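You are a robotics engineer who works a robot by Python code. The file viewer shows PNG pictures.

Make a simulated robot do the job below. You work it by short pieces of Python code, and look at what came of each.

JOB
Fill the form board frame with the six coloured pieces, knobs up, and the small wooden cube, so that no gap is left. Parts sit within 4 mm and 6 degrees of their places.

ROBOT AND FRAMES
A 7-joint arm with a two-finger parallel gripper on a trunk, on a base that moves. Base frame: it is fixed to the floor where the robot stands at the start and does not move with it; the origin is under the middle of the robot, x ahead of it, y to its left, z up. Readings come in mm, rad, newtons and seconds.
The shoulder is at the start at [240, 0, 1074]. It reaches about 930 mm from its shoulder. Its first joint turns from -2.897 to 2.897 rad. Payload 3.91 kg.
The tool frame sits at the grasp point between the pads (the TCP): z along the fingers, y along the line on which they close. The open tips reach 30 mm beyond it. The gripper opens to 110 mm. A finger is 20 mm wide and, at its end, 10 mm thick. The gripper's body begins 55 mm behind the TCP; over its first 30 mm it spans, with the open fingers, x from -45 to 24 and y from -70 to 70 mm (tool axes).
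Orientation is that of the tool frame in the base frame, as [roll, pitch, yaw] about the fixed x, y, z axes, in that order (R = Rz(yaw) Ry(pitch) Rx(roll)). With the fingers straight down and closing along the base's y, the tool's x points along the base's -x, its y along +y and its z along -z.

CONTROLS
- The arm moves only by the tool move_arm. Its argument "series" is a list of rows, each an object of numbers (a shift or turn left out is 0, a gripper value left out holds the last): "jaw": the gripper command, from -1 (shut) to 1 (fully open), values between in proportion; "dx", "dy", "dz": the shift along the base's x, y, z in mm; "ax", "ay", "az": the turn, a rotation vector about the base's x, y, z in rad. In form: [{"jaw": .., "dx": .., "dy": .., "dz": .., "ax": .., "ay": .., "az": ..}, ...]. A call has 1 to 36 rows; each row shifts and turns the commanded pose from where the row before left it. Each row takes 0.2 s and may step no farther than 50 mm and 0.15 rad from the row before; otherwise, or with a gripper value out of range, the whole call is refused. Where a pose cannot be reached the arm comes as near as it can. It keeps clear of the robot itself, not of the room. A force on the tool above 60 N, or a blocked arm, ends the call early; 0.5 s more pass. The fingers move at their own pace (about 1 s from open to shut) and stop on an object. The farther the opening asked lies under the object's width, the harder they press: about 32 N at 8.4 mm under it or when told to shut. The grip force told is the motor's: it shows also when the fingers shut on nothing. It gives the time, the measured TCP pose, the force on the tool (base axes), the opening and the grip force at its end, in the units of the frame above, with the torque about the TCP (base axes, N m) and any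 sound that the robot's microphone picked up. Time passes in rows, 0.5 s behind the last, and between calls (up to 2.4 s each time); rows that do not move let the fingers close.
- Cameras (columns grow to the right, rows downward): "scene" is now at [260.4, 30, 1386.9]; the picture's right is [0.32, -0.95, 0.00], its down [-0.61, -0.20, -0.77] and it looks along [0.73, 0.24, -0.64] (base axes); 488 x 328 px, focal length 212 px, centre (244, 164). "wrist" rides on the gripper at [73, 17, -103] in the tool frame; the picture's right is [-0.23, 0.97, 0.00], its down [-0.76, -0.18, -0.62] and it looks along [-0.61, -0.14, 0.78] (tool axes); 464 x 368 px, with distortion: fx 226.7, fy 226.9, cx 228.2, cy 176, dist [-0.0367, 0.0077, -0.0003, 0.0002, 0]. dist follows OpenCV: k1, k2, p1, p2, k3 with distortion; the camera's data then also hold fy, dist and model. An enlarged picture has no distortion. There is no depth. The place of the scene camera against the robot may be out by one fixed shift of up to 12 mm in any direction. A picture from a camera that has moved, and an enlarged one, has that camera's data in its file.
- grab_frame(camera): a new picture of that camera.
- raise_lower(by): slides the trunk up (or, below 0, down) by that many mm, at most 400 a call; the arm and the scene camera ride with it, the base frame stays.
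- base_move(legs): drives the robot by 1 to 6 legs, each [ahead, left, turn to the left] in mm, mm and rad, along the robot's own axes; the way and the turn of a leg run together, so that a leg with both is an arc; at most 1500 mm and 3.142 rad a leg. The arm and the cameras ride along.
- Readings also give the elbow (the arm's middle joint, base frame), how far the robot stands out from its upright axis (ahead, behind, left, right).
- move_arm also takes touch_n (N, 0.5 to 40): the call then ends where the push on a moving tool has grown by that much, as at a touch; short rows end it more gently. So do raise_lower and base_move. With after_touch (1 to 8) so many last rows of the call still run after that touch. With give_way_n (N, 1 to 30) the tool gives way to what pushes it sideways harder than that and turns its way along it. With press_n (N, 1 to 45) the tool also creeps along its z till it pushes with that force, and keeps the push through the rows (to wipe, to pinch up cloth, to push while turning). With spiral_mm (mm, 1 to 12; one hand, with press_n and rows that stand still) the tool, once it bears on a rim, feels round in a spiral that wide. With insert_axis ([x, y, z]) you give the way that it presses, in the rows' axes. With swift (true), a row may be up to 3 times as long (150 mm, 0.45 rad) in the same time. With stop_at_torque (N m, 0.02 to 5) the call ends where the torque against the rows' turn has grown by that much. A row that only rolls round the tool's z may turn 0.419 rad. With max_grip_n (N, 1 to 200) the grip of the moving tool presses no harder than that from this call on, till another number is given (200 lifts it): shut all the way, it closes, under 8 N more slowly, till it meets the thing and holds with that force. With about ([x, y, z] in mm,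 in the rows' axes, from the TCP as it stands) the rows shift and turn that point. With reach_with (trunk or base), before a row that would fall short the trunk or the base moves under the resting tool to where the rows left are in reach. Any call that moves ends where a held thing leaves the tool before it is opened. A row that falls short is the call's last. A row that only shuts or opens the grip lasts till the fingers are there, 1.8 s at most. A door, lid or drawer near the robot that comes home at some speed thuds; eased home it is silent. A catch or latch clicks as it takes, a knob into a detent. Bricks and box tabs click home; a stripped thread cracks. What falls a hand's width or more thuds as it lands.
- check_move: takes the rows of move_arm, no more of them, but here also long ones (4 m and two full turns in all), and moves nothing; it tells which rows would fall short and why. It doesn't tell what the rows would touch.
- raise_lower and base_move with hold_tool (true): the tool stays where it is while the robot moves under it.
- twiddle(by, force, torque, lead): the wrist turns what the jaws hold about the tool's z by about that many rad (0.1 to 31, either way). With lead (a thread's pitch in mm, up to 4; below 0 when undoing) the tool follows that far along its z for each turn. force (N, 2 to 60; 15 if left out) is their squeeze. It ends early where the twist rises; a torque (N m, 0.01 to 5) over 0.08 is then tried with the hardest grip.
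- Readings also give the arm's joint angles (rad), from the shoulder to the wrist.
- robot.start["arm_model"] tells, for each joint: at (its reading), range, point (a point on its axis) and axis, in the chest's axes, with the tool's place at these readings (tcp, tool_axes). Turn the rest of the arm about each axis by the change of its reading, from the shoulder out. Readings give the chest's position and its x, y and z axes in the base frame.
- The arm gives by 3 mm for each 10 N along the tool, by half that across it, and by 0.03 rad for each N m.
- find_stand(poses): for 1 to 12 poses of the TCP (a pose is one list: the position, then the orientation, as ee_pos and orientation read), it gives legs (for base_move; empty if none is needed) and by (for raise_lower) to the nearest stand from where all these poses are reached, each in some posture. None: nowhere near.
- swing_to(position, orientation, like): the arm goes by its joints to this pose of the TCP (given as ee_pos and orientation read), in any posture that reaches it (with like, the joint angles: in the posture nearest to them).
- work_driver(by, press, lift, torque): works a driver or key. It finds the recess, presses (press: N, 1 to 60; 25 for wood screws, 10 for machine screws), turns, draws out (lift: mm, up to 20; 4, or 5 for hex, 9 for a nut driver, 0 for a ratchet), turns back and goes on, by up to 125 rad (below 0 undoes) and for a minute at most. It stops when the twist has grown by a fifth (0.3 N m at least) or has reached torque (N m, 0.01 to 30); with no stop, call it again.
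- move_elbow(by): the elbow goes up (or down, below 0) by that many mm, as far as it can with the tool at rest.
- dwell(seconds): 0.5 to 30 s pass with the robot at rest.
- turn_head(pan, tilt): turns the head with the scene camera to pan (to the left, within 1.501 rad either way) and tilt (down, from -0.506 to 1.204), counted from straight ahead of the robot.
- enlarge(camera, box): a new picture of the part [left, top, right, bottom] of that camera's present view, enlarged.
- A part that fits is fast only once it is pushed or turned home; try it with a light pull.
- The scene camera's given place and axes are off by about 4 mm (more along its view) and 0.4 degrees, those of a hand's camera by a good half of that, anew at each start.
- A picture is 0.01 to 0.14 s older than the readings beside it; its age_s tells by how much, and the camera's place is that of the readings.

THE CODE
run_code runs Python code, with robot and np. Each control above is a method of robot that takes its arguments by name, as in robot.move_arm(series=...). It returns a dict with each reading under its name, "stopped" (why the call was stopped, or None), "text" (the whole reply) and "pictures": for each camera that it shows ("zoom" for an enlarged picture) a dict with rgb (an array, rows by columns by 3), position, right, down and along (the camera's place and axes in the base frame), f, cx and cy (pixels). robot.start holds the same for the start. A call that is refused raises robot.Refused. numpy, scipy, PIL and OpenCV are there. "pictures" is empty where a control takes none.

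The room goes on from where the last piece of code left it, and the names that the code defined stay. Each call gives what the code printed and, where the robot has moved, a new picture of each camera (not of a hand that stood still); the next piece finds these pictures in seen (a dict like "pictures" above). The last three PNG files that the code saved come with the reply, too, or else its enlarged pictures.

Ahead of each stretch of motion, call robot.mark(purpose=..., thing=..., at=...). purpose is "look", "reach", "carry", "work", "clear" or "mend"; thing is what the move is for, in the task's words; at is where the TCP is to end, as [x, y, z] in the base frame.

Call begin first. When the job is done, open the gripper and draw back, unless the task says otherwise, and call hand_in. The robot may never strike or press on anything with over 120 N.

Request:
begin()

```text
The code runs in /workdir/runs/start0.
time_s: 0.0
ee_pos: [438.1, 232.9, 1069.0]
orientation: [3.142, 0.001, -3.141]
contact_force: [-0.5, -0.1, -0.7]
wrist_torque: [-0.01, 0.0, 0.0]
finger_gap: 110.1
gripper_force: 0.1
joint angles: [-1.937, 1.604, 0.942, 2.278, 1.103, 2.011, 2.684]
elbow: [137.9, 344.4, 1107.3]
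trunk travel left (down, up): [-589.0, 93.0]
robot x, y, heading: [-4.4, 0.7, -0.002]
stands out: [488.0, 340.0, 416.0, 340.0]
chest position: [139.9, 0.0, 1073.4]
chest axes: [[1.0, 0.0, 0.0], [0.0, 1.0, 0.0], [0.0, 0.0, 1.0]]
head pan, tilt: [0.321, 0.696]
at 0 s; pictures: scene, wrist
```

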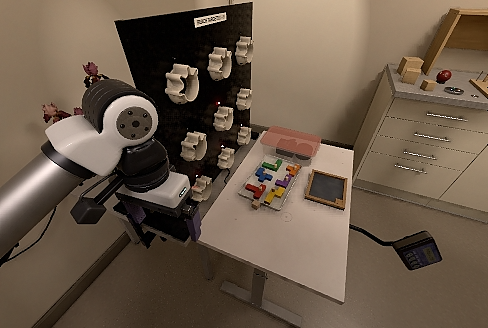

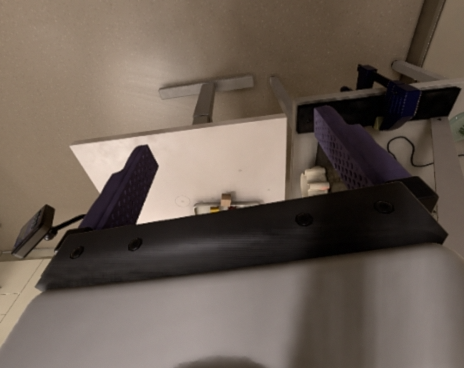

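```python
import json
print(robot.start.keys())
for k,v in robot.start.items():
    if k not in ('pictures','text'): print(k, v)
for k,p in robot.start['pictures'].items():
    print(k,{a:b for a,b in p.items() if a!='rgb'})
r=robot.enlarge(camera='scene',box=[230,140,360,225])
p=r['pictures']['zoom']
print({a:b for a,b in p.items() if a!='rgb'}, p['rgb'].shape)
```

```text
dict_keys(['stopped', 'text', 'time_s', 'ee_pos', 'orientation', 'contact_force', 'wrist_torque', 'finger_gap', 'gripper_force', 'joint angles', 'elbow', 'trunk travel left (down, up)', 'robot x, y, heading', 'stands out', 'chest position', 'chest axes', 'head pan, tilt', 'pictures', 'arm_model'])
stopped None
time_s 0.0
ee_pos [438.1, 232.9, 1069.0]
orientation [3.142, 0.001, -3.141]
contact_force [-0.5, -0.1, -0.7]
wrist_torque [-0.01, 0.0, 0.0]
finger_gap 110.1
gripper_force 0.1
joint angles [-1.937, 1.604, 0.942, 2.278, 1.103, 2.011, 2.684]
elbow [137.9, 344.4, 1107.3]
trunk travel left (down, up) [-589.0, 93.0]
robot x, y, heading [-4.4, 0.7, -0.002]
stands out [488.0, 340.0, 416.0, 340.0]
chest position [139.9, 0.0, 1073.4]
chest axes [[1.0, 0.0, 0.0], [0.0, 1.0, 0.0], [0.0, 0.0, 1.0]]
head pan, tilt [0.321, 0.696]
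arm_model {'at': [-1.93766, 1.60413, 0.94178, 2.27853, 1.10375, 2.00992, 2.68397], 'range': [[-2.86234, 2.86234], [-1.15192, 2.16421], [-2.56563, 2.56563], [0.03491, 2.56563], [-2.86234, 2.86234], [-2.00713, 2.00713], [-3.00197, 3.00197]], 'point': [[100.0, 0.0, 100.0], [100.0, 0.0, 0.0], [61.3, 100.8, 3.6], [-2.2, 345.4, 32.7], [99.2, 330.6, 96.1], [297.9, 232.7, 200.2], [298.0, 232.7, 130.2]], 'axis': [[0.0, 0.0, -1.0], [0.9334, 0.3588, 0.0], [-0.3586, 0.9329, 0.0332], [0.5396, 0.2362, -0.8081], [0.8119, -0.3999, 0.4253], [0.4418, 0.8971, 0.0], [0.0, 0.0, -1.0]], 'slides': [False, False, False, False, False, False, False], 'tcp': [298.0, 232.7, -4.8], 'tool_axes': [[-1.0, 0.0001, 0.0], [0.0001, 1.0, 0.0], [0.0, 0.0, -1.0]]}
scene {'position': array([ 260.4,   30. , 1386.9]), 'right': array([ 0.3151, -0.9491,  0.    ]), 'down': array([-0.6093, -0.2023, -0.7667]), 'along': array([ 0.7276,  0.2416, -0.642 ]), 'f': 212.3, 'cx': 244.0, 'cy': 164.0, 'age_s': 0.126}
wrist {'position': array([ 366.2,  250.5, 1173.1]), 'right': array([ 2.279e-01,  9.737e-01, -6.000e-04]), 'down': array([ 0.7615, -0.1779,  0.6233]), 'along': array([ 0.6068, -0.1426, -0.782 ]), 'f': 226.7, 'cx': 228.2, 'cy': 176.0, 'fy': 226.9, 'dist': array([-0.0367,  0.0077, -0.0003,  0.0002,  0.    ]), 'model': 'radial', 'age_s': 0.126}
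{'position': array([ 260.4,   30. , 1386.9]), 'right': array([ 0.3151, -0.9491,  0.    ]), 'down': array([-0.6093, -0.2023, -0.7667]), 'along': array([ 0.7276,  0.2416, -0.642 ]), 'f': 797.1, 'cx': 52.6, 'cy': 94.6, 'age_s': 0.126} (328, 488, 3)
at 0 s; pictures: 002_zoom.png
```

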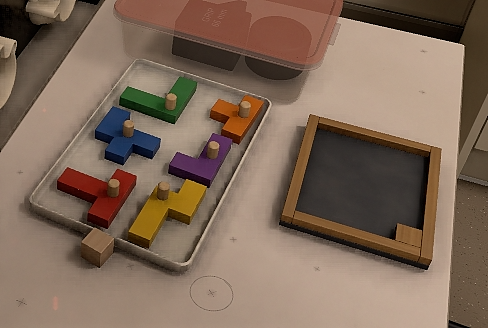

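```python
from PIL import Image
Z={}
def zoom(cam,box,name,scale=2):
    r=robot.enlarge(camera=cam,box=box)
    p=r['pictures']['zoom']
    Z[name]=p
    im=Image.fromarray(p['rgb'])
    im=im.resize((im.width*scale,im.height*scale),Image.LANCZOS)
    im.save(name+'.png')
    print(name,{a:b for a,b in p.items() if a!='rgb'}, p['rgb'].shape)
    return p
zoom('scene',[232,150,316,215],'tray0')
zoom('scene',[295,165,360,215],'frame0')
```

```text
tray0 {'position': array([ 260.4,   30. , 1386.9]), 'right': array([ 0.3151, -0.9491,  0.    ]), 'down': array([-0.6093, -0.2023, -0.7667]), 'along': array([ 0.7276,  0.2416, -0.642 ]), 'f': 1071.5, 'cx': 92.6, 'cy': 70.6, 'age_s': 0.126} (328, 488, 3)
frame0 {'position': array([ 260.4,   30. , 1386.9]), 'right': array([ 0.3151, -0.9491,  0.    ]), 'down': array([-0.6093, -0.2023, -0.7667]), 'along': array([ 0.7276,  0.2416, -0.642 ]), 'f': 1392.9, 'cx': -303.8, 'cy': -6.6, 'age_s': 0.126} (328, 488, 3)
at 0 s; pictures: tray0.png, frame0.png
```

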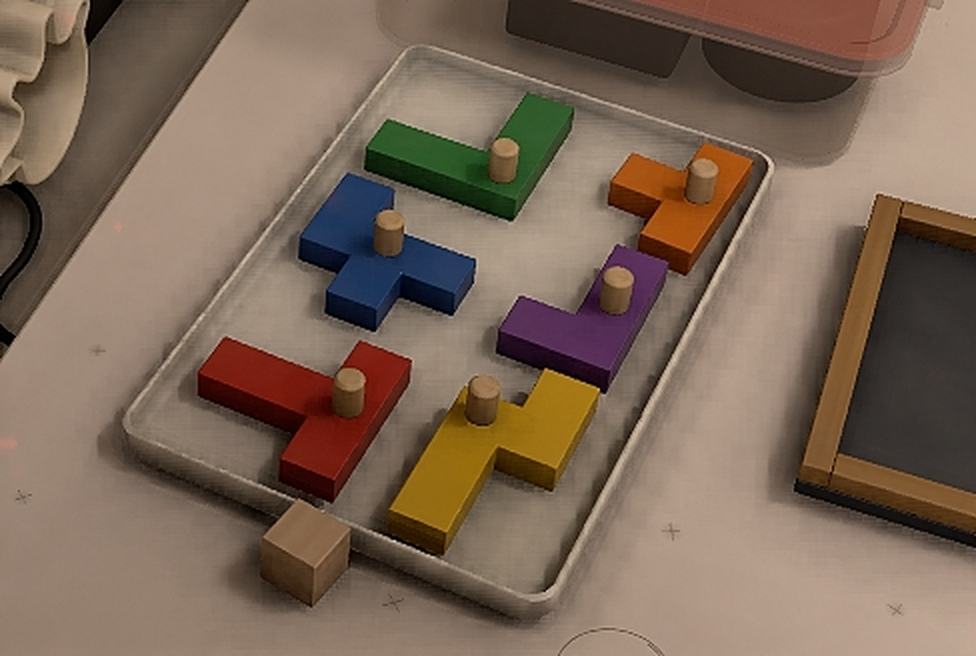

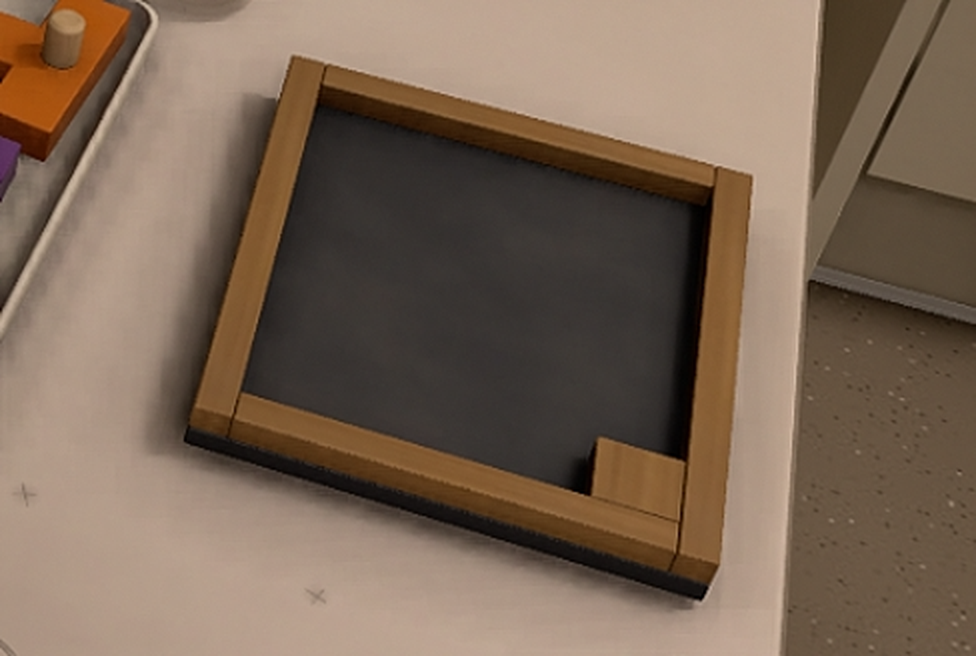

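```python
zoom('wrist',[180,170,280,230],'w0a')
zoom('wrist',[50,100,310,230],'w0b')
zoom('scene',[180,200,360,320],'s0b')
```

```text
w0a {'position': array([ 366.2,  250.5, 1173.1]), 'right': array([ 2.279e-01,  9.737e-01, -6.000e-04]), 'down': array([ 0.7615, -0.1779,  0.6233]), 'along': array([ 0.6068, -0.1426, -0.782 ]), 'f': 1047.9, 'cx': 223.6, 'cy': 75.5, 'age_s': 0.126} (374, 464, 3)
w0b {'position': array([ 366.2,  250.5, 1173.1]), 'right': array([ 2.279e-01,  9.737e-01, -6.000e-04]), 'down': array([ 0.7615, -0.1779,  0.6233]), 'along': array([ 0.6068, -0.1426, -0.782 ]), 'f': 396.8, 'cx': 319.5, 'cy': 206.5, 'age_s': 0.126} (374, 464, 3)
s0b {'position': array([ 260.4,   30. , 1386.9]), 'right': array([ 0.3151, -0.9491,  0.    ]), 'down': array([-0.6093, -0.2023, -0.7667]), 'along': array([ 0.7276,  0.2416, -0.642 ]), 'f': 575.7, 'cx': 173.5, 'cy': -96.3, 'age_s': 0.126} (328, 488, 3)
at 0 s; pictures: w0a.png, w0b.png, s0b.png
```

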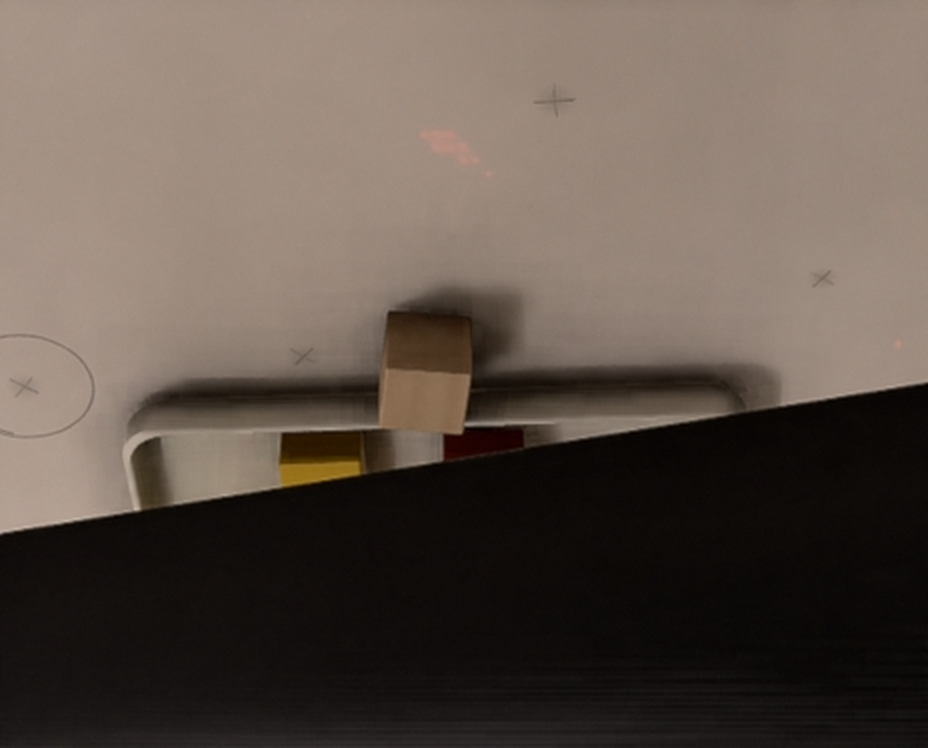

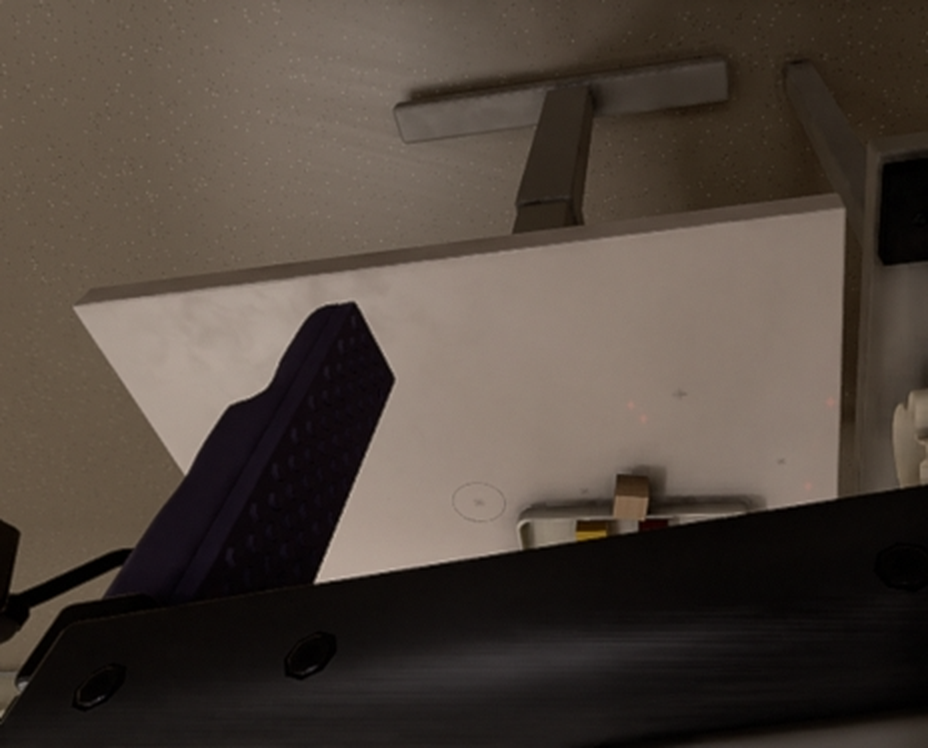

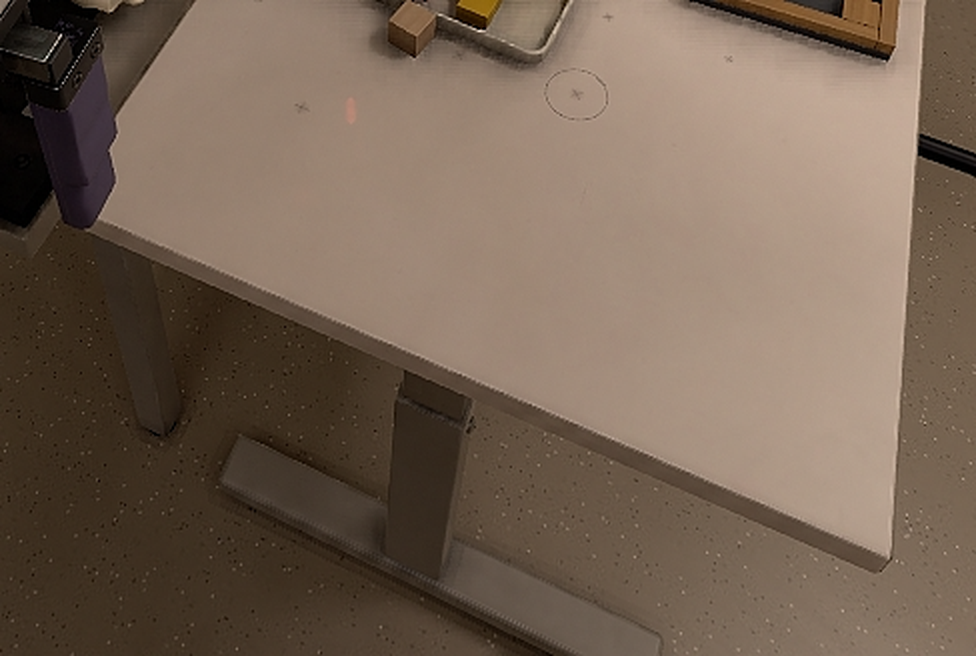

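```python
def ray(p,u,v,s=2):
    # u,v in the displayed (scaled) picture
    u=(u+0.5)/s-0.5; v=(v+0.5)/s-0.5
    d=p['along']+p['right']*(u-p['cx'])/p['f']+p['down']*(v-p['cy'])/p.get('fy',p['f'])
    return np.array(p['position'],float),d/np.linalg.norm(d)
def tri(rays):
    A=np.zeros((3,3));b=np.zeros(3)
    for o,d in rays:
        M=np.eye(3)-np.outer(d,d);A+=M;b+=M@o
    x=np.linalg.solve(A,b)
    return x,[float(np.linalg.norm((np.eye(3)-np.outer(d,d))@(x-o))) for o,d in rays]
def onz(p,u,v,z,s=2):
    o,d=ray(p,u,v,s);return o+d*(z-o[2])/d[2]
np.set_printoptions(precision=1,suppress=True)
print(tri([ray(Z['w0a'],554,100),ray(Z['s0b'],302,107)]))
print(tri([ray(Z['w0a'],24,386),ray(Z['s0b'],576,94)]))
print(tri([ray(Z['w0a'],303,356),ray(Z['tray0'],393,602)]))
print(tri([ray(Z['w0a'],822,278),ray(Z['tray0'],23,496)]))
print(tri([ray(Z['w0b'],74,307),ray(Z['s0b'],889,557)]))
print('cube',tri([ray(Z['w0a'],384,368),ray(Z['tray0'],314,569)]),tri([ray(Z['w0a'],470,373),ray(Z['tray0'],262,542)]))
```

```text
(array([685.6, 202.8, 746.6]), [1.1058692773744188, 1.1058692773744898])
(array([757.1,  32.5, 740.9]), [0.8554671122595168, 0.8554671122595711])
(array([761.7, 115.1, 743.4]), [0.7629746454253137, 0.7629746454254333])
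(array([759.9, 262.1, 750.2]), [0.13684219363633282, 0.13684219363614397])
(array([ 538.6, -163.8,  731. ]), [2.3372982279963326, 2.3372982279963046])
cube (array([748.2, 142.8, 767.9]), [0.8820477530130483, 0.8820477530128873]) (array([755.2, 164.7, 767.3]), [1.3462332099968406, 1.3462332099968837])
at 0 s; pictures: none, as the robot has not moved
```

```python
import cv2
def proj(p,X):
    X=np.asarray(X,float)-p['position']
    x=X@p['right'];y=X@p['down'];z=X@p['along']
    x=x/z;y=y/z
    if p.get('dist') is not None:
        k1,k2,p1,p2,k3=p['dist'];r2=x*x+y*y
        f=1+k1*r2+k2*r2**2+k3*r2**3
        x,y=x*f+2*p1*x*y+p2*(r2+2*x*x), y*f+p1*(r2+2*y*y)+2*p2*x*y
    return np.stack([p['cx']+p['f']*x,p['cy']+p.get('fy',p['f'])*y],-1)
def ortho(p,z,x0,x1,y0,y1,s=3,name=None,grid=50):
    # picture up=+x, left=+y
    xs=x1-(np.arange(int((x1-x0)*s))+0.5)/s; ys=y1-(np.arange(int((y1-y0)*s))+0.5)/s
    X,Y=np.meshgrid(xs,ys,indexing='ij')
    uv=proj(p,np.stack([X,Y,np.full_like(X,z)],-1)).astype(np.float32)
    im=cv2.remap(p['rgb'],uv[...,0],uv[...,1],cv2.INTER_CUBIC)
    if name:
        im2=im.copy()
        if grid:
            for x in range(int(np.ceil(x0/grid))*grid,int(x1),grid):
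                v=int((x1-x)*s);cv2.line(im2,(0,v),(12,v),(255,255,255),1);cv2.putText(im2,str(x),(14,v+4),0,0.4,(255,255,255),1)
            for y in range(int(np.ceil(y0/grid))*grid,int(y1),grid):
                u=int((y1-y)*s);cv2.line(im2,(u,0),(u,12),(255,255,255),1);cv2.putText(im2,str(y),(u-10,24),0,0.4,(255,255,255),1)
        Image.fromarray(im2).save(name+'.png')
    return im
ortho(Z['tray0'],760,720,1080,20,280,2.6,'o1');
ortho(Z['frame0'],762,800,1050,-190,40,4,'o2');
```

```text
at 0 s; pictures: o1.png, o2.png
```

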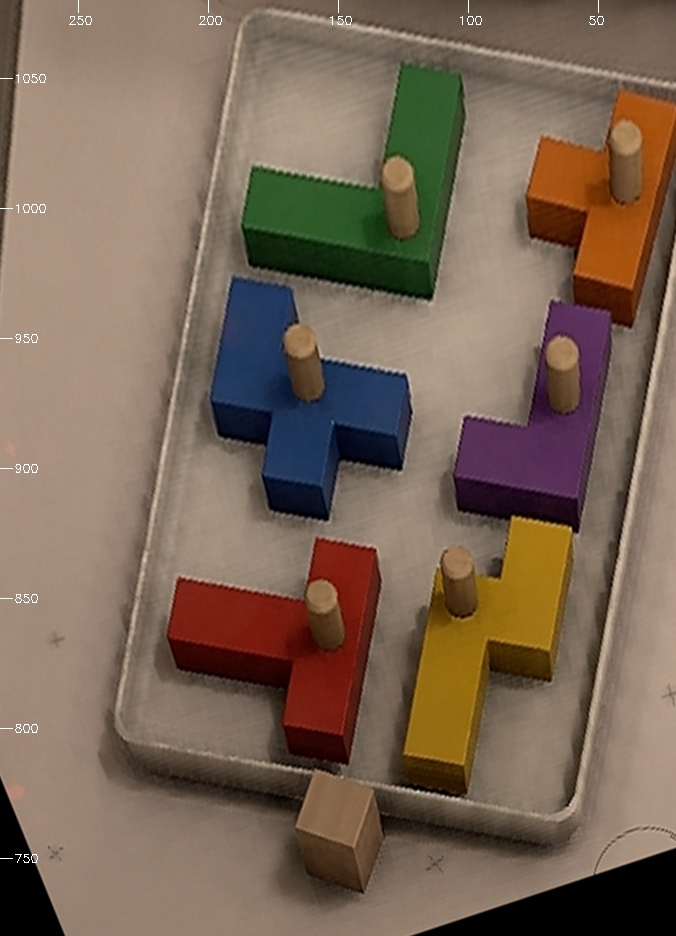

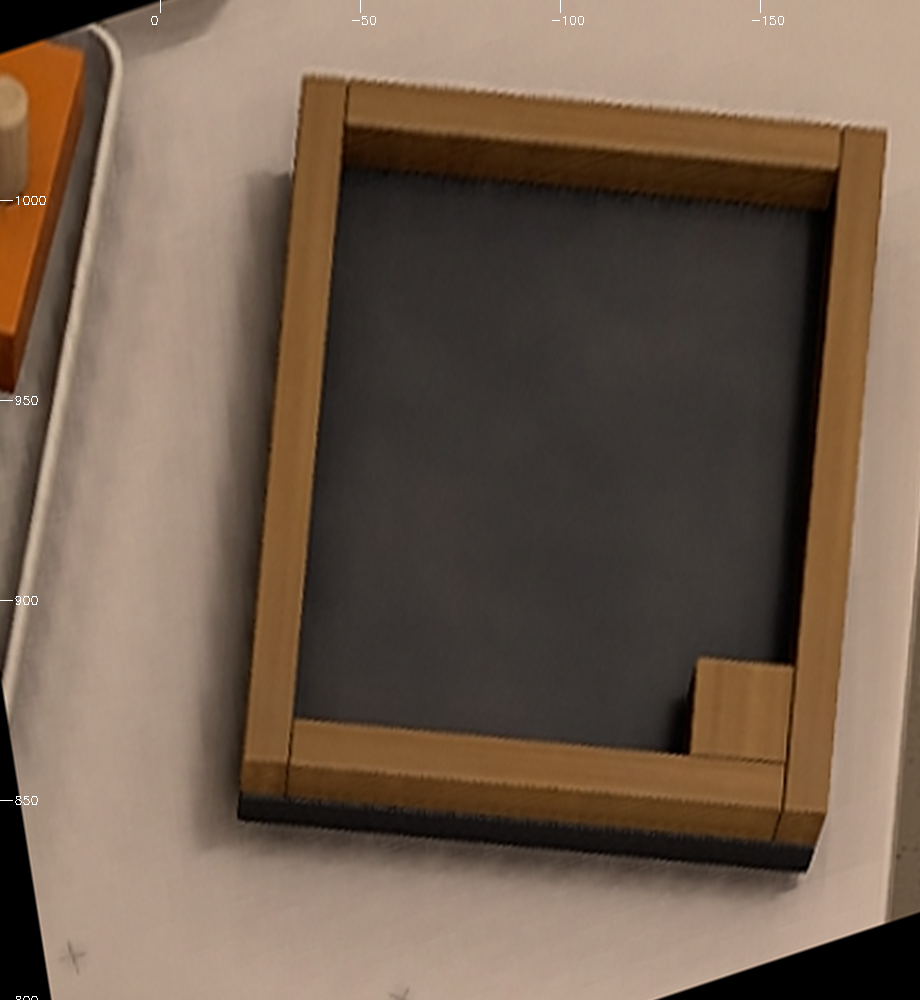

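```python
SH={'green':[(0,0),(0,1),(0,2),(-1,0),(-2,0)],
'orange':[(0,0),(0,1),(0,-1),(-1,0)],
'blue':[(0,0),(1,0),(0,-1),(-1,0),(-1,1)],
'purple':[(0,0),(0,1),(0,-1),(-1,-1)],
'red':[(0,0),(0,1),(0,-1),(-1,0),(-2,0)],
'yellow':[(0,0),(0,-1),(0,-2),(1,0),(1,1)],
'cube':[(0,0)]}
def rot(c,k):
    for _ in range(k%4): c=[(-b,a) for a,b in c]
    return c
free0={(i,j) for i in range(5) for j in range(6)}-{(4,0)}
sols=[]
def solve(free,left,pl):
    if not left: sols.append(dict(pl));return
    t=min(free)
    for n in left:
        for k in (range(4) if n!='cube' else [0]):
            c=rot(SH[n],k)
            for a in c:
                o=(t[0]-a[0],t[1]-a[1])
                cs={(o[0]+x,o[1]+y) for x,y in c}
                if cs<=free:
                    solve(free-cs,[m for m in left if m!=n],pl+[(n,(o,k))])
solve(free0,list(SH),[])
print(len(sols))
def show(s):
    g=[['#']*5 for _ in range(6)]
    for n,(o,k) in s.items():
        for i,(x,y) in enumerate(rot(SH[n],k)):
            g[o[1]+y][o[0]+x]=n[0].upper() if i==0 else n[0]
    print('\n'.join(' '.join(r) for r in g[::-1])); print({n:v for n,v in s.items()});print()
for s in sols: show(s)
```

```text
1
o C r R r
O o y r p
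o Y y r P
g y b p p
g y b B b
G g g b #
{'green': ((0, 0), 3), 'orange': ((0, 4), 2), 'yellow': ((1, 3), 0), 'cube': ((1, 5), 0), 'blue': ((3, 1), 0), 'red': ((3, 5), 1), 'purple': ((4, 3), 0)}
at 0 s; pictures: none, as the robot has not moved
```

```python
zoom('scene',[100,0,300,260],'sL',3)
zoom('scene',[300,130,488,328],'sR',2)
zoom('wrist',[260,30,464,230],'wR',2)
```

```text
sL {'position': array([ 260.4,   30. , 1386.9]), 'right': array([ 0.3, -0.9,  0. ]), 'down': array([-0.6, -0.2, -0.8]), 'along': array([ 0.7,  0.2, -0.6]), 'f': 267.9, 'cx': 299.5, 'cy': 206.9, 'age_s': 0.126} (328, 488, 3)
sR {'position': array([ 260.4,   30. , 1386.9]), 'right': array([ 0.3, -0.9,  0. ]), 'down': array([-0.6, -0.2, -0.8]), 'along': array([ 0.7,  0.2, -0.6]), 'f': 351.8, 'cx': 83.8, 'cy': 56.3, 'age_s': 0.126} (328, 488, 3)
wR {'position': array([ 366.2,  250.5, 1173.1]), 'right': array([ 0.2,  1. , -0. ]), 'down': array([ 0.8, -0.2,  0.6]), 'along': array([ 0.6, -0.1, -0.8]), 'f': 408.3, 'cx': 10.6, 'cy': 273.0, 'age_s': 0.126} (374, 464, 3)
at 0 s; pictures: sL.png, sR.png, wR.png
```

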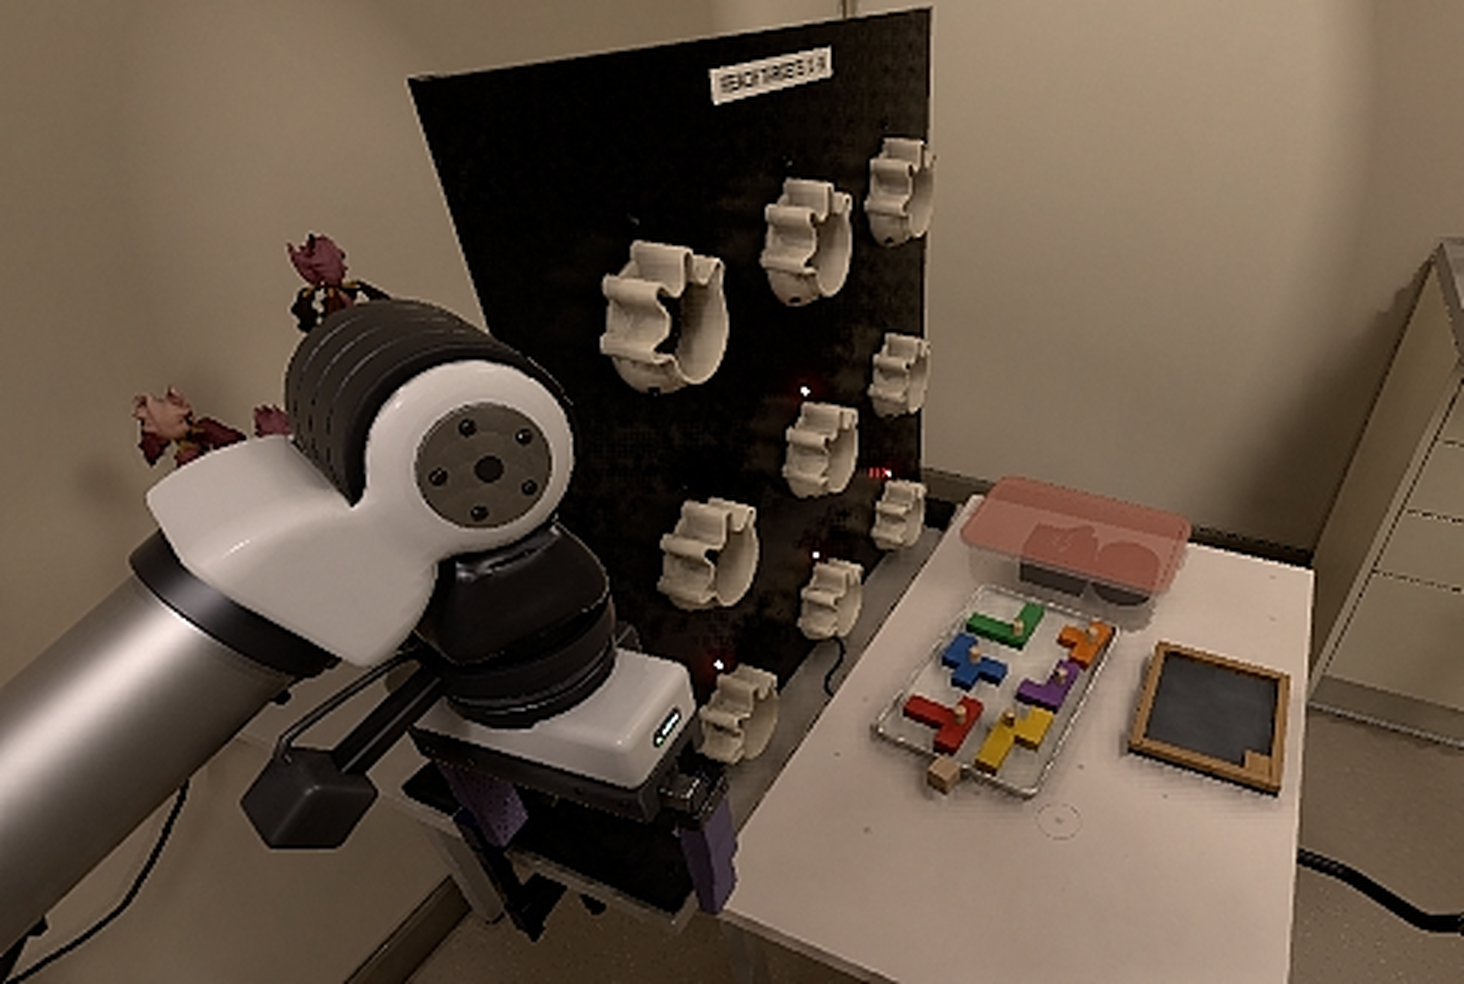

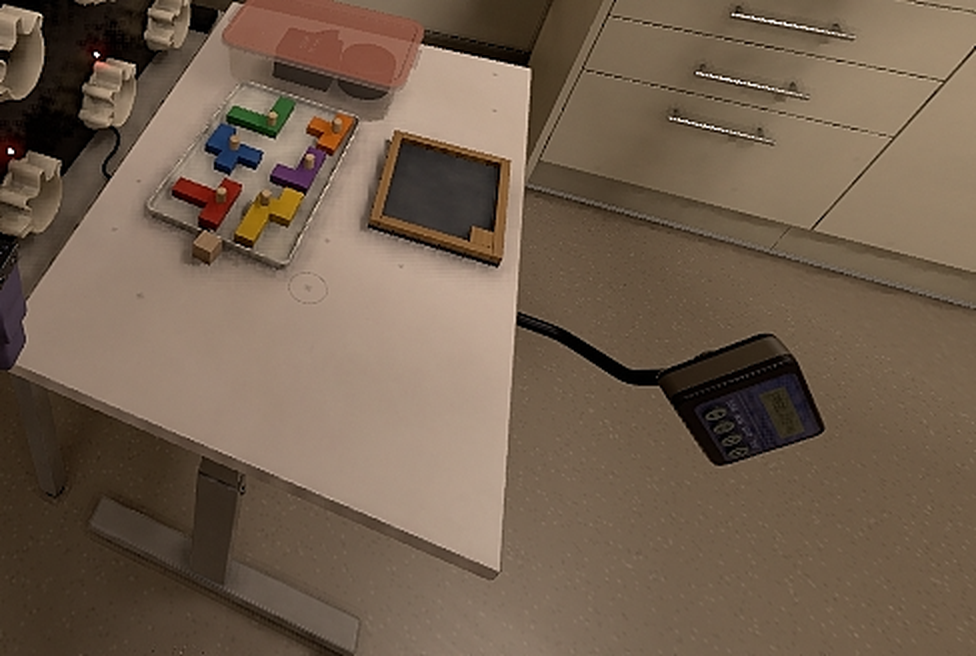

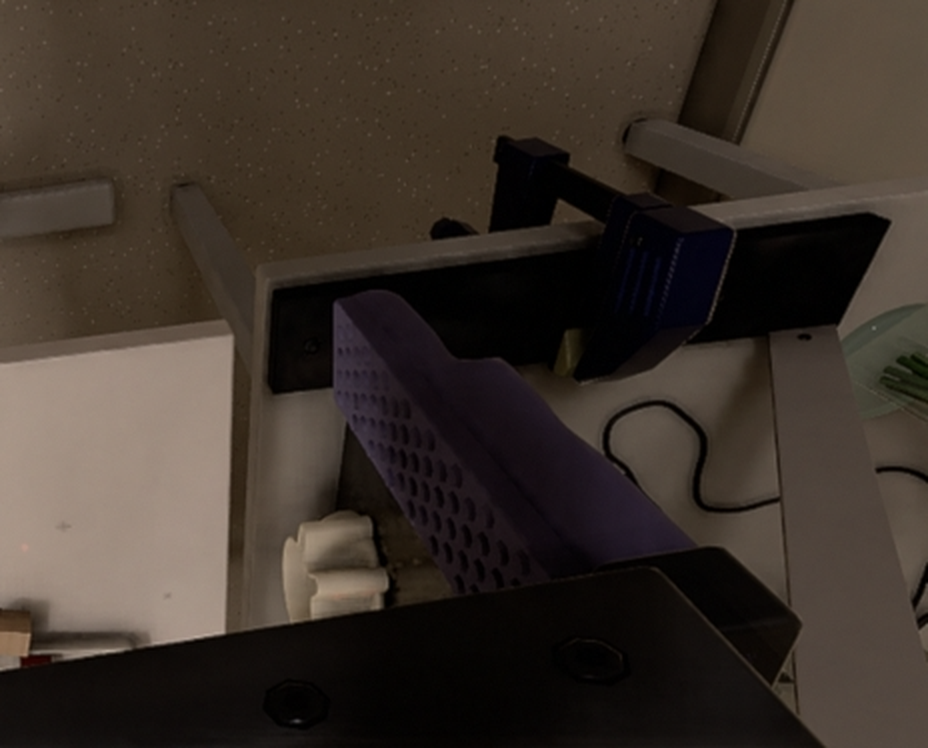

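```python
print('table corners',onz(Z['w0b'],845,207,743),onz(Z['s0b'],889,557,743),onz(Z['sR'],531,68,743),onz(Z['sL'],975,497,743,3))
print('foot',onz(Z['s0b'],221,484,30),onz(Z['s0b'],241,435,30),onz(Z['s0b'],661,636,30),onz(Z['w0b'],396,105,0),onz(Z['w0b'],728,60,0))
print('leg2',onz(Z['s0b'],160,433,0))
print('2nd table corner',tri([ray(Z['wR'],258,275),ray(Z['sL'],675,925,3)]))
print('board bottom', onz(Z['wR'],346,425,730), onz(Z['wR'],337,510,730))
print('lowest hook', tri([ray(Z['wR'],290,560),ray(Z['sL'],770,735,3)]))
for y in (350,400,450):
    for uv in [(410,78),(932,8),(725,310),(850,240)]:
        o,d=ray(Z['sL'],*uv,3);print(y,o+d*(y-o[1])/d[1],end=' ')
    print()
print('keypad',tri([ray(Z['sR'],745,400),ray(Z['w0b'],-35,575)]))
def P(x,y,z,yaw=np.pi): return [x,y,z,np.pi,0,yaw]
r=robot.find_stand(poses=[P(990,125,790),P(1010,40,790),P(760,150,790),P(1000,-130,790),P(880,-50,790),P(1010,-60,860)])
print(r['text'])
```

```text
table corners [579.2 321.5 743. ] [ 531.  -159.9  743. ] [1269.6 -225.2  743. ] [1308.9  256.3  743. ]
foot [676.8 312.1  30. ] [729.9 310.7  30. ] [ 687.  -154.5   30. ] [ 642.1 -175.9    0. ] [690.6 300.6   0. ]
leg2 [713.2 405.3   0. ]
2nd table corner (array([560.8, 343.5, 709.1]), [2.0395967149900542, 2.0395967149899814])
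board bottom [661.9 387.5 730. ] [727.6 382.5 730. ]
lowest hook (array([786.9, 356.7, 711.7]), [4.462545074581063, 4.462545074581106])
350 [ 577.5  350.  1345.6] 350 [1338.9  350.  1336.3] 350 [ 805.1  350.  1177.3] 350 [1066.2  350.  1162.4] 
400 [ 627.1  400.  1339.2] 400 [1507.5  400.  1328.4] 400 [ 890.2  400.  1144.5] 400 [1192.2  400.  1127.4] 
450 [ 676.6  450.  1332.7] 450 [1676.   450.  1320.5] 450 [ 975.3  450.  1111.8] 450 [1318.1  450.  1092.3] 
keypad (array([ 719.1, -361.6,  779.3]), [8.519310028223064, 8.519310028222826])
legs: [[225.0, 0.0, 0.0]]
by: 0.0
at 0 s; pictures: scene, wrist
```

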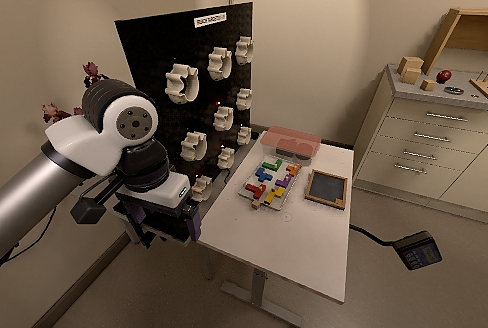

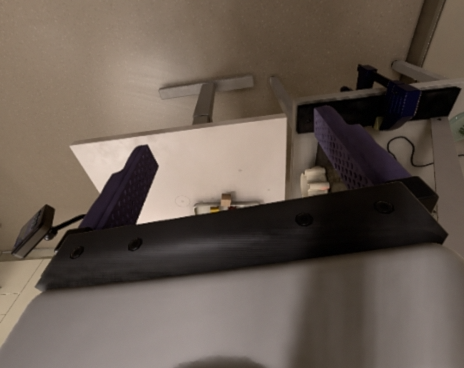

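```python
from scipy.spatial.transform import Rotation as Rot
from scipy.optimize import least_squares
AM=robot.start['arm_model']
def fk(q,chest):
    R=np.eye(3);t=np.zeros(3);pts=[]
    for i in range(7):
        a=np.array(AM['axis'][i]);a=a/np.linalg.norm(a);p=np.array(AM['point'][i])
        pts.append(R@p+t+chest)
        Ri=Rot.from_rotvec(a*(q[i]-AM['at'][i])).as_matrix()
        t=R@(p-Ri@p)+t;R=R@Ri
    return R@np.array(AM['tcp'])+t+chest,R@np.array(AM['tool_axes']).T,pts
def Rtool(yaw): return Rot.from_euler('xyz',[np.pi,0,yaw]).as_matrix()
def ik_path(q,chest,p1,y0,y1,n=30):
    q=np.array(q);p0=fk(q,chest)[0]
    for s in np.linspace(0,1,n)[1:]:
        p=p0+(np.array(p1)-p0)*s;Rt=Rtool(y0+(y1-y0)*s);q0=q.copy()
        def f(x):
            a,R,_=fk(x,chest);return np.r_[a-p,300*Rot.from_matrix(R@Rt.T).as_rotvec(),3*(x-q0)]
        rg=np.array(AM['range'])
        q=least_squares(f,np.clip(q,rg[:,0]+1e-3,rg[:,1]-1e-3),bounds=(rg[:,0],rg[:,1])).x
    return q
for bx,by in [(225,-80),(250,-100)]:
    chest=np.array([140+bx,by,1073.4]);q=AM['at'];y0=np.pi
    for p,yw in [((850,100,850),4.7),((1000,125,790),4.7),((880,-50,790),4.7),((1010,40,790),4.7),((1000,-130,790),4.7),((760,150,790),4.7)]:
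        q=ik_path(q,chest,p,y0,yw,10);y0=yw
        a,R,pts=fk(q,chest);print(bx,by,a,np.round(q*57.3),pts[3])
r=robot.check_move(series=[{'dx':200,'dy':-60,'dz':-200,'az':1.0}]);print(r['text'])
```

```text
225 -80 [850. 100. 850.] [-85.  87.  91. 119.  93.  91.  56.] [ 533.1  274.6 1052.8]
225 -80 [1000.  125.  790.] [-64.  83.  94.  85.  97.  86.  69.] [ 653.7  224.9 1026.1]
225 -80 [880. -50. 790.] [-65.  81.  97. 120. 101.  88.  35.] [ 647.2  226.4 1012. ]
225 -80 [1010.   40.  790.] [-57.  82.  93.  89.  98.  86.  59.] [ 687.1  200.8 1022.1]
225 -80 [1000. -130.  790.] [-42.  81.  93.  94.  99.  88.  39.] [ 751.9  132.5 1015.5]
225 -80 [760. 150. 790.] [-102.   86.  101.  127.  100.   84.   64.] [ 424.7  278.  1040.8]
250 -100 [850. 100. 850.] [-90.  86.  91. 122.  94.  92.  59.] [ 525.1  259.  1047.2]
250 -100 [1000.  125.  790.] [-69.  82.  93.  89.  98.  86.  70.] [ 651.8  219.3 1021.8]
250 -100 [880. -50. 790.] [-70.  80.  97. 124. 103.  90.  37.] [ 641.   221.4 1004.8]
250 -100 [1010.   40.  790.] [-62.  81.  93.  94.  99.  87.  59.] [ 685.7  198.9 1016.8]
250 -100 [1000. -130.  790.] [-47.  80.  93. 100. 101.  89.  38.] [ 755.7  136.5 1008.2]
250 -100 [760. 150. 790.] [-107.   85.  101.  129.  101.   84.   69.] [ 415.5  252.1 1037.3]
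every row is in reach
at 0 s; pictures: scene, wrist
```

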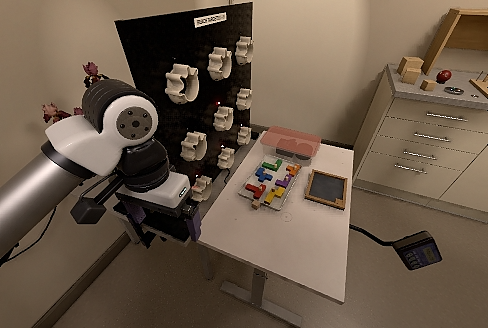

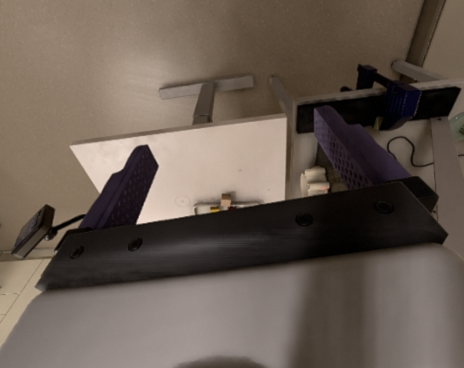

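```python
robot.mark(purpose='reach',thing='coloured pieces',at=[663,143,1069])
r=robot.base_move(legs=[[225,-90,0]])
print(r['text'])
```

```text
time_s: 2.1
ee_pos: [668.4, 143.4, 1068.7]
orientation: [3.142, 0.001, 3.14]
contact_force: [-0.7, -0.1, -1.1]
wrist_torque: [-0.02, -0.03, -0.01]
finger_gap: 110.1
gripper_force: 0.1
joint angles: [-1.937, 1.604, 0.942, 2.278, 1.103, 2.011, 2.684]
elbow: [370.2, 255.1, 1107.6]
trunk travel left (down, up): [-589.0, 93.0]
robot x, y, heading: [229.5, -90.6, -0.005]
stands out: [488.0, 340.0, 416.0, 340.0]
chest position: [369.9, -88.5, 1073.8]
chest axes: [[1.0, -0.0018, -0.0002], [0.0018, 1.0, 0.0], [0.0002, 0.0, 1.0]]
head pan, tilt: [0.321, 0.696]
at 2 s; pictures: scene, wrist
```

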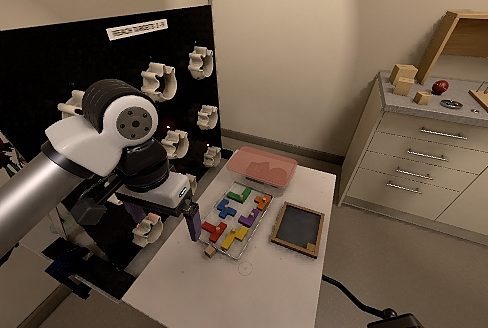

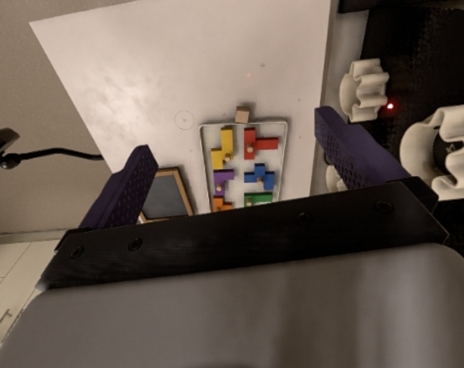

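```python
ST=r
zoom('scene',[196,176,280,262],'tray1')
zoom('scene',[262,198,336,262],'frame1')
zoom('wrist',[170,100,300,215],'w1a')
zoom('wrist',[130,155,210,225],'w1f',1)
zoom('scene',[196,218,260,262],'tray1b',1);zoom('scene',[212,180,278,226],'tray1c',1)
import os
for n in ['w1f','tray1b','tray1c']: os.remove(n+'.png')
```

```text
tray1 {'position': array([ 490.7,  -58.8, 1386.9]), 'right': array([ 0.3, -0.9,  0. ]), 'down': array([-0.6, -0.2, -0.8]), 'along': array([ 0.7,  0.2, -0.6]), 'f': 809.8, 'cx': 266.9, 'cy': -45.8, 'age_s': 0.136} (328, 488, 3)
frame1 {'position': array([ 490.7,  -58.8, 1386.9]), 'right': array([ 0.3, -0.9,  0. ]), 'down': array([-0.6, -0.2, -0.8]), 'along': array([ 0.7,  0.2, -0.6]), 'f': 1088.2, 'cx': -37.9, 'cy': -174.2, 'age_s': 0.136} (328, 488, 3)
w1a {'position': array([ 596.6,  160.7, 1173.4]), 'right': array([ 0.2,  1. , -0. ]), 'down': array([ 0.8, -0.2,  0.6]), 'along': array([ 0.6, -0.1, -0.8]), 'f': 733.1, 'cx': 209.8, 'cy': 247.1, 'age_s': 0.136} (374, 464, 3)
w1f {'position': array([ 596.6,  160.7, 1173.4]), 'right': array([ 0.2,  1. , -0. ]), 'down': array([ 0.8, -0.2,  0.6]), 'along': array([ 0.6, -0.1, -0.8]), 'f': 1201.8, 'cx': 542.7, 'cy': 112.0, 'age_s': 0.136} (374, 464, 3)
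tray1b {'position': array([ 490.7,  -58.8, 1386.9]), 'right': array([ 0.3, -0.9,  0. ]), 'down': array([-0.6, -0.2, -0.8]), 'along': array([ 0.7,  0.2, -0.6]), 'f': 1582.9, 'cx': 363.3, 'cy': -402.5, 'age_s': 0.136} (328, 488, 3)
tray1c {'position': array([ 490.7,  -58.8, 1386.9]), 'right': array([ 0.3, -0.9,  0. ]), 'down': array([-0.6, -0.2, -0.8]), 'along': array([ 0.7,  0.2, -0.6]), 'f': 1514.1, 'cx': 236.9, 'cy': -114.1, 'age_s': 0.136} (328, 488, 3)
at 2 s; pictures: tray1.png, frame1.png, w1a.png
```

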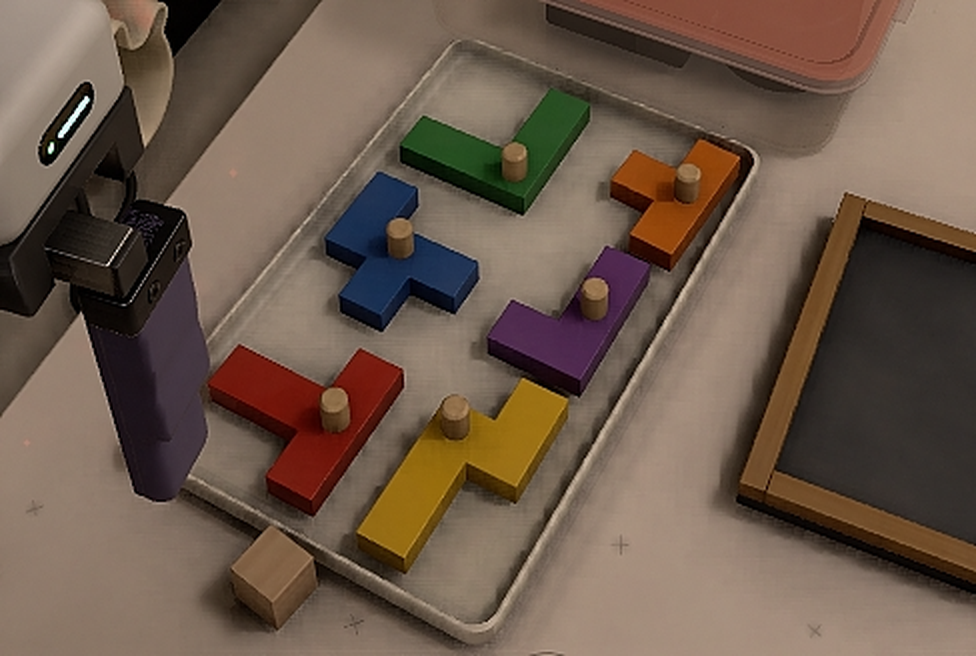

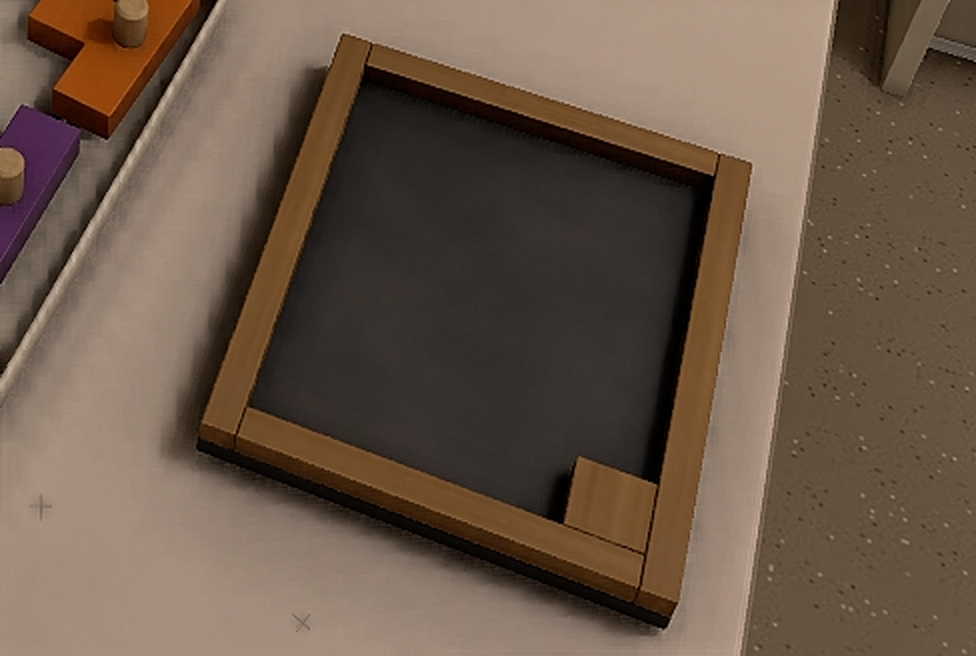

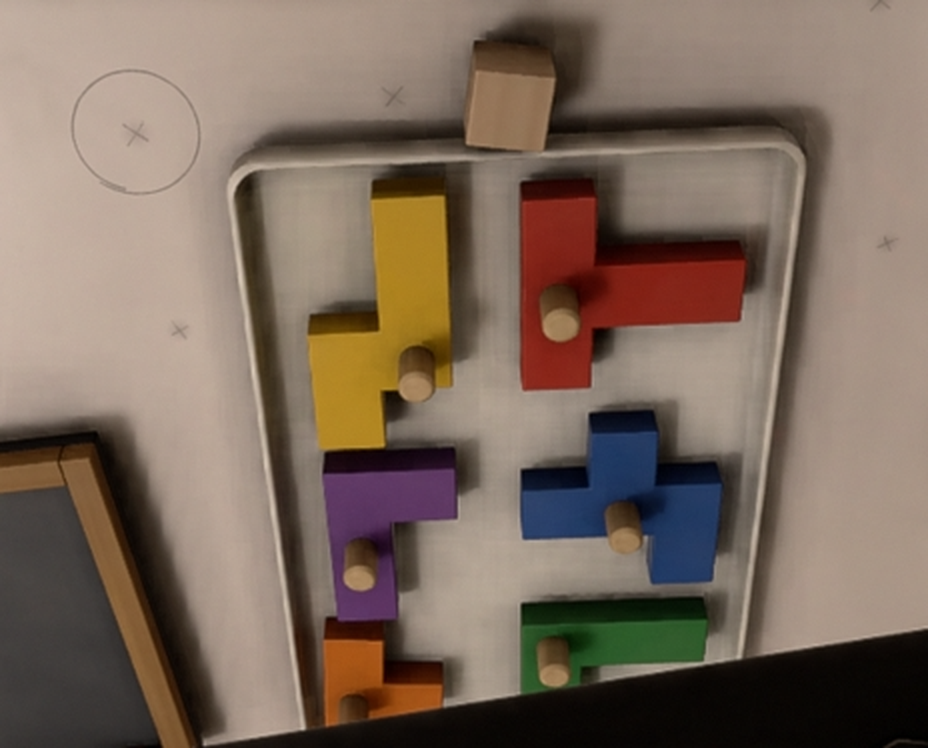

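```python
np.set_printoptions(precision=2,suppress=True,linewidth=150)
def ray(p,u,v,s=2):
    u=u/s; v=v/s
    d=p['along']+p['right']*(u-p['cx'])/p['f']+p['down']*(v-p['cy'])/p.get('fy',p['f'])
    return np.array(p['position'],float),d/np.linalg.norm(d)
def corr(p,c):
    R=np.array([p['right'],p['down'],p['along']]).T
    U,_,Vt=np.linalg.svd(R);R=U@Vt
    R2=R@Rot.from_rotvec(c[3:6]).as_matrix()
    q=dict(p);q['position']=np.array(p['position'])+R@c[:3];q['right'],q['down'],q['along']=R2.T
    return q
OBS={
'x1':[('w0a',303,356),('tray0',393,602),('w1a',393,96),('tray1',354,623)],
'x2':[('w0a',24,386),('s0b',576,94),('w1a',135,133)],
'x3':[('w0a',822,278),('tray0',23,496),('w1a',880,3),('tray1',34,508)],
'x4':[('tray0',671,531),('w1a',179,330),('tray1',620,545),('frame0',24,494),('frame1',41,507)],
'x5':[('tray0',97,350),('w1a',886,243)],
'x6':[('frame0',316,596),('frame1',302,622),('tray1',814,631)],
'x7':[('w0a',554,100),('s0b',302,107)],
'y1':[('tray0',389,511),('w1a',444,195),('tray1',358,532)],
'y2':[('tray0',443,532),('w1a',372,198),('tray1',405,556)],
'y3':[('tray0',600,389),('w1a',319,449),('tray1',568,399)],
'r1':[('tray0',198,371),('w1a',745,259),('tray1',208,381)],
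'r2':[('tray0',411,360),('w1a',523,389),('tray1',403,369)],
'b1':[('tray0',348,173),('w1a',713,581),('tray1',381,171)],
'p1':[('tray0',497,331),('w1a',456,469),('tray1',488,337)],
'g1':[('tray0',365,148),('w1a',707,620),('tray1',401,146)],
'c1':[('w0a',384,368),('tray0',314,569),('w1a',470,72),('tray1',274,598)],
'c2':[('w0a',470,373),('tray0',262,542),('w1a',555,77),('tray1',230,570)],
'c3':[('w0a',378,428),('tray0',350,527),('w1a',465,146),('tray1',315,556)],
'f1':[('frame0',191,404),('frame1',201,421),('w1a',93,456)],
'f2':[('frame0',240,392),('frame1',246,406),('w1a',66,487)],
'f3':[('frame0',324,65),('frame1',371,43)],
'f4':[('frame0',751,176),('frame1',752,163)],
'kr':[('tray0',349,378),('w1a',562,324),('tray1',334,399)],
'ky':[('tray0',484,385),('w1a',416,385),('tray1',455,405)],
'kb':[('tray0',389,219),('w1a',625,537),('tray1',399,227)],
'kp':[('tray0',618,276),('w1a',360,577),('tray1',595,287)],
'kg':[('tray0',504,146),('w1a',554,674),('tray1',514,150)],
}
names=list(OBS)
def kind(n): return 'w' if n.startswith('w') else 's'
X0=np.array([tri([ray(Z[v],u,w) for v,u,w in OBS[n]])[0] for n in names])
def res(x):
    C={'s':x[:6],'w':x[6:12]};X=x[12:].reshape(-1,3);out=[]
    cams={v:corr(Z[v],C[kind(v)]) for n in names for v,_,_ in OBS[n]}
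    for n,Xi in zip(names,X):
        for v,u,w in OBS[n]: out+=list((proj(cams[v],Xi)-np.array([u,w])/2)/0.7)
    out+=list(x[:3]/7)+list(x[3:6]/0.005)+list(x[6:9]/1.6)+list(x[9:12]/0.003)
    zt=X[:7,2];out+=list((zt-zt.mean())/0.2)
    zt=X[7:15,2];out+=list((zt-zt.mean())/0.2)
    return np.array(out)
s=least_squares(res,np.r_[np.zeros(12),X0.ravel()],loss='soft_l1')
print(s.x[:3],s.x[3:6]*57.3,s.x[6:9],s.x[9:12]*57.3,np.std(s.fun))
PT=dict(zip(names,s.x[12:].reshape(-1,3)))
for n in names: print(n,PT[n])
CAL={'s':s.x[:6].copy(),'w':s.x[6:12].copy()}
```

```text
[ 8.24 -1.95  1.71] [-0.04  0.36  0.21] [ 0.17 -0.22 -0.16] [ 0.01 -0.04  0.29] 0.6062070746705926
x1 [786.4  106.55 717.06]
x2 [778.72  20.18 717.07]
x3 [791.77 262.76 717.05]
x4 [854.86   8.83 717.1 ]
x5 [879.3  261.27 717.07]
x6 [842.88 -79.08 717.07]
x7 [709.2  199.66 717.06]
y1 [816.07 116.29 734.67]
y2 [811.86  93.26 734.69]
y3 [906.65  48.22 734.72]
r1 [863.9  210.64 734.72]
r2 [898.23 127.07 734.71]
b1 [1007.61  182.98  734.69]
p1 [927.41  95.57 734.69]
g1 [1027.62  179.    734.71]
c1 [774.73 135.31 740.59]
c2 [782.2  158.97 740.17]
c3 [797.95 127.53 740.74]
f1 [889.31 -34.89 736.35]
f2 [897.58 -48.39 738.8 ]
f3 [1064.48  -63.47  736.73]
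f4 [1051.97 -204.16  735.87]
kr [863.5  146.02 752.01]
ky [875.72  92.69 753.33]
kb [960.47 152.87 754.23]
kp [956.33  51.13 753.71]
kg [1024.16  114.34  755.57]
at 2 s; pictures: none, as the robot has not moved
```

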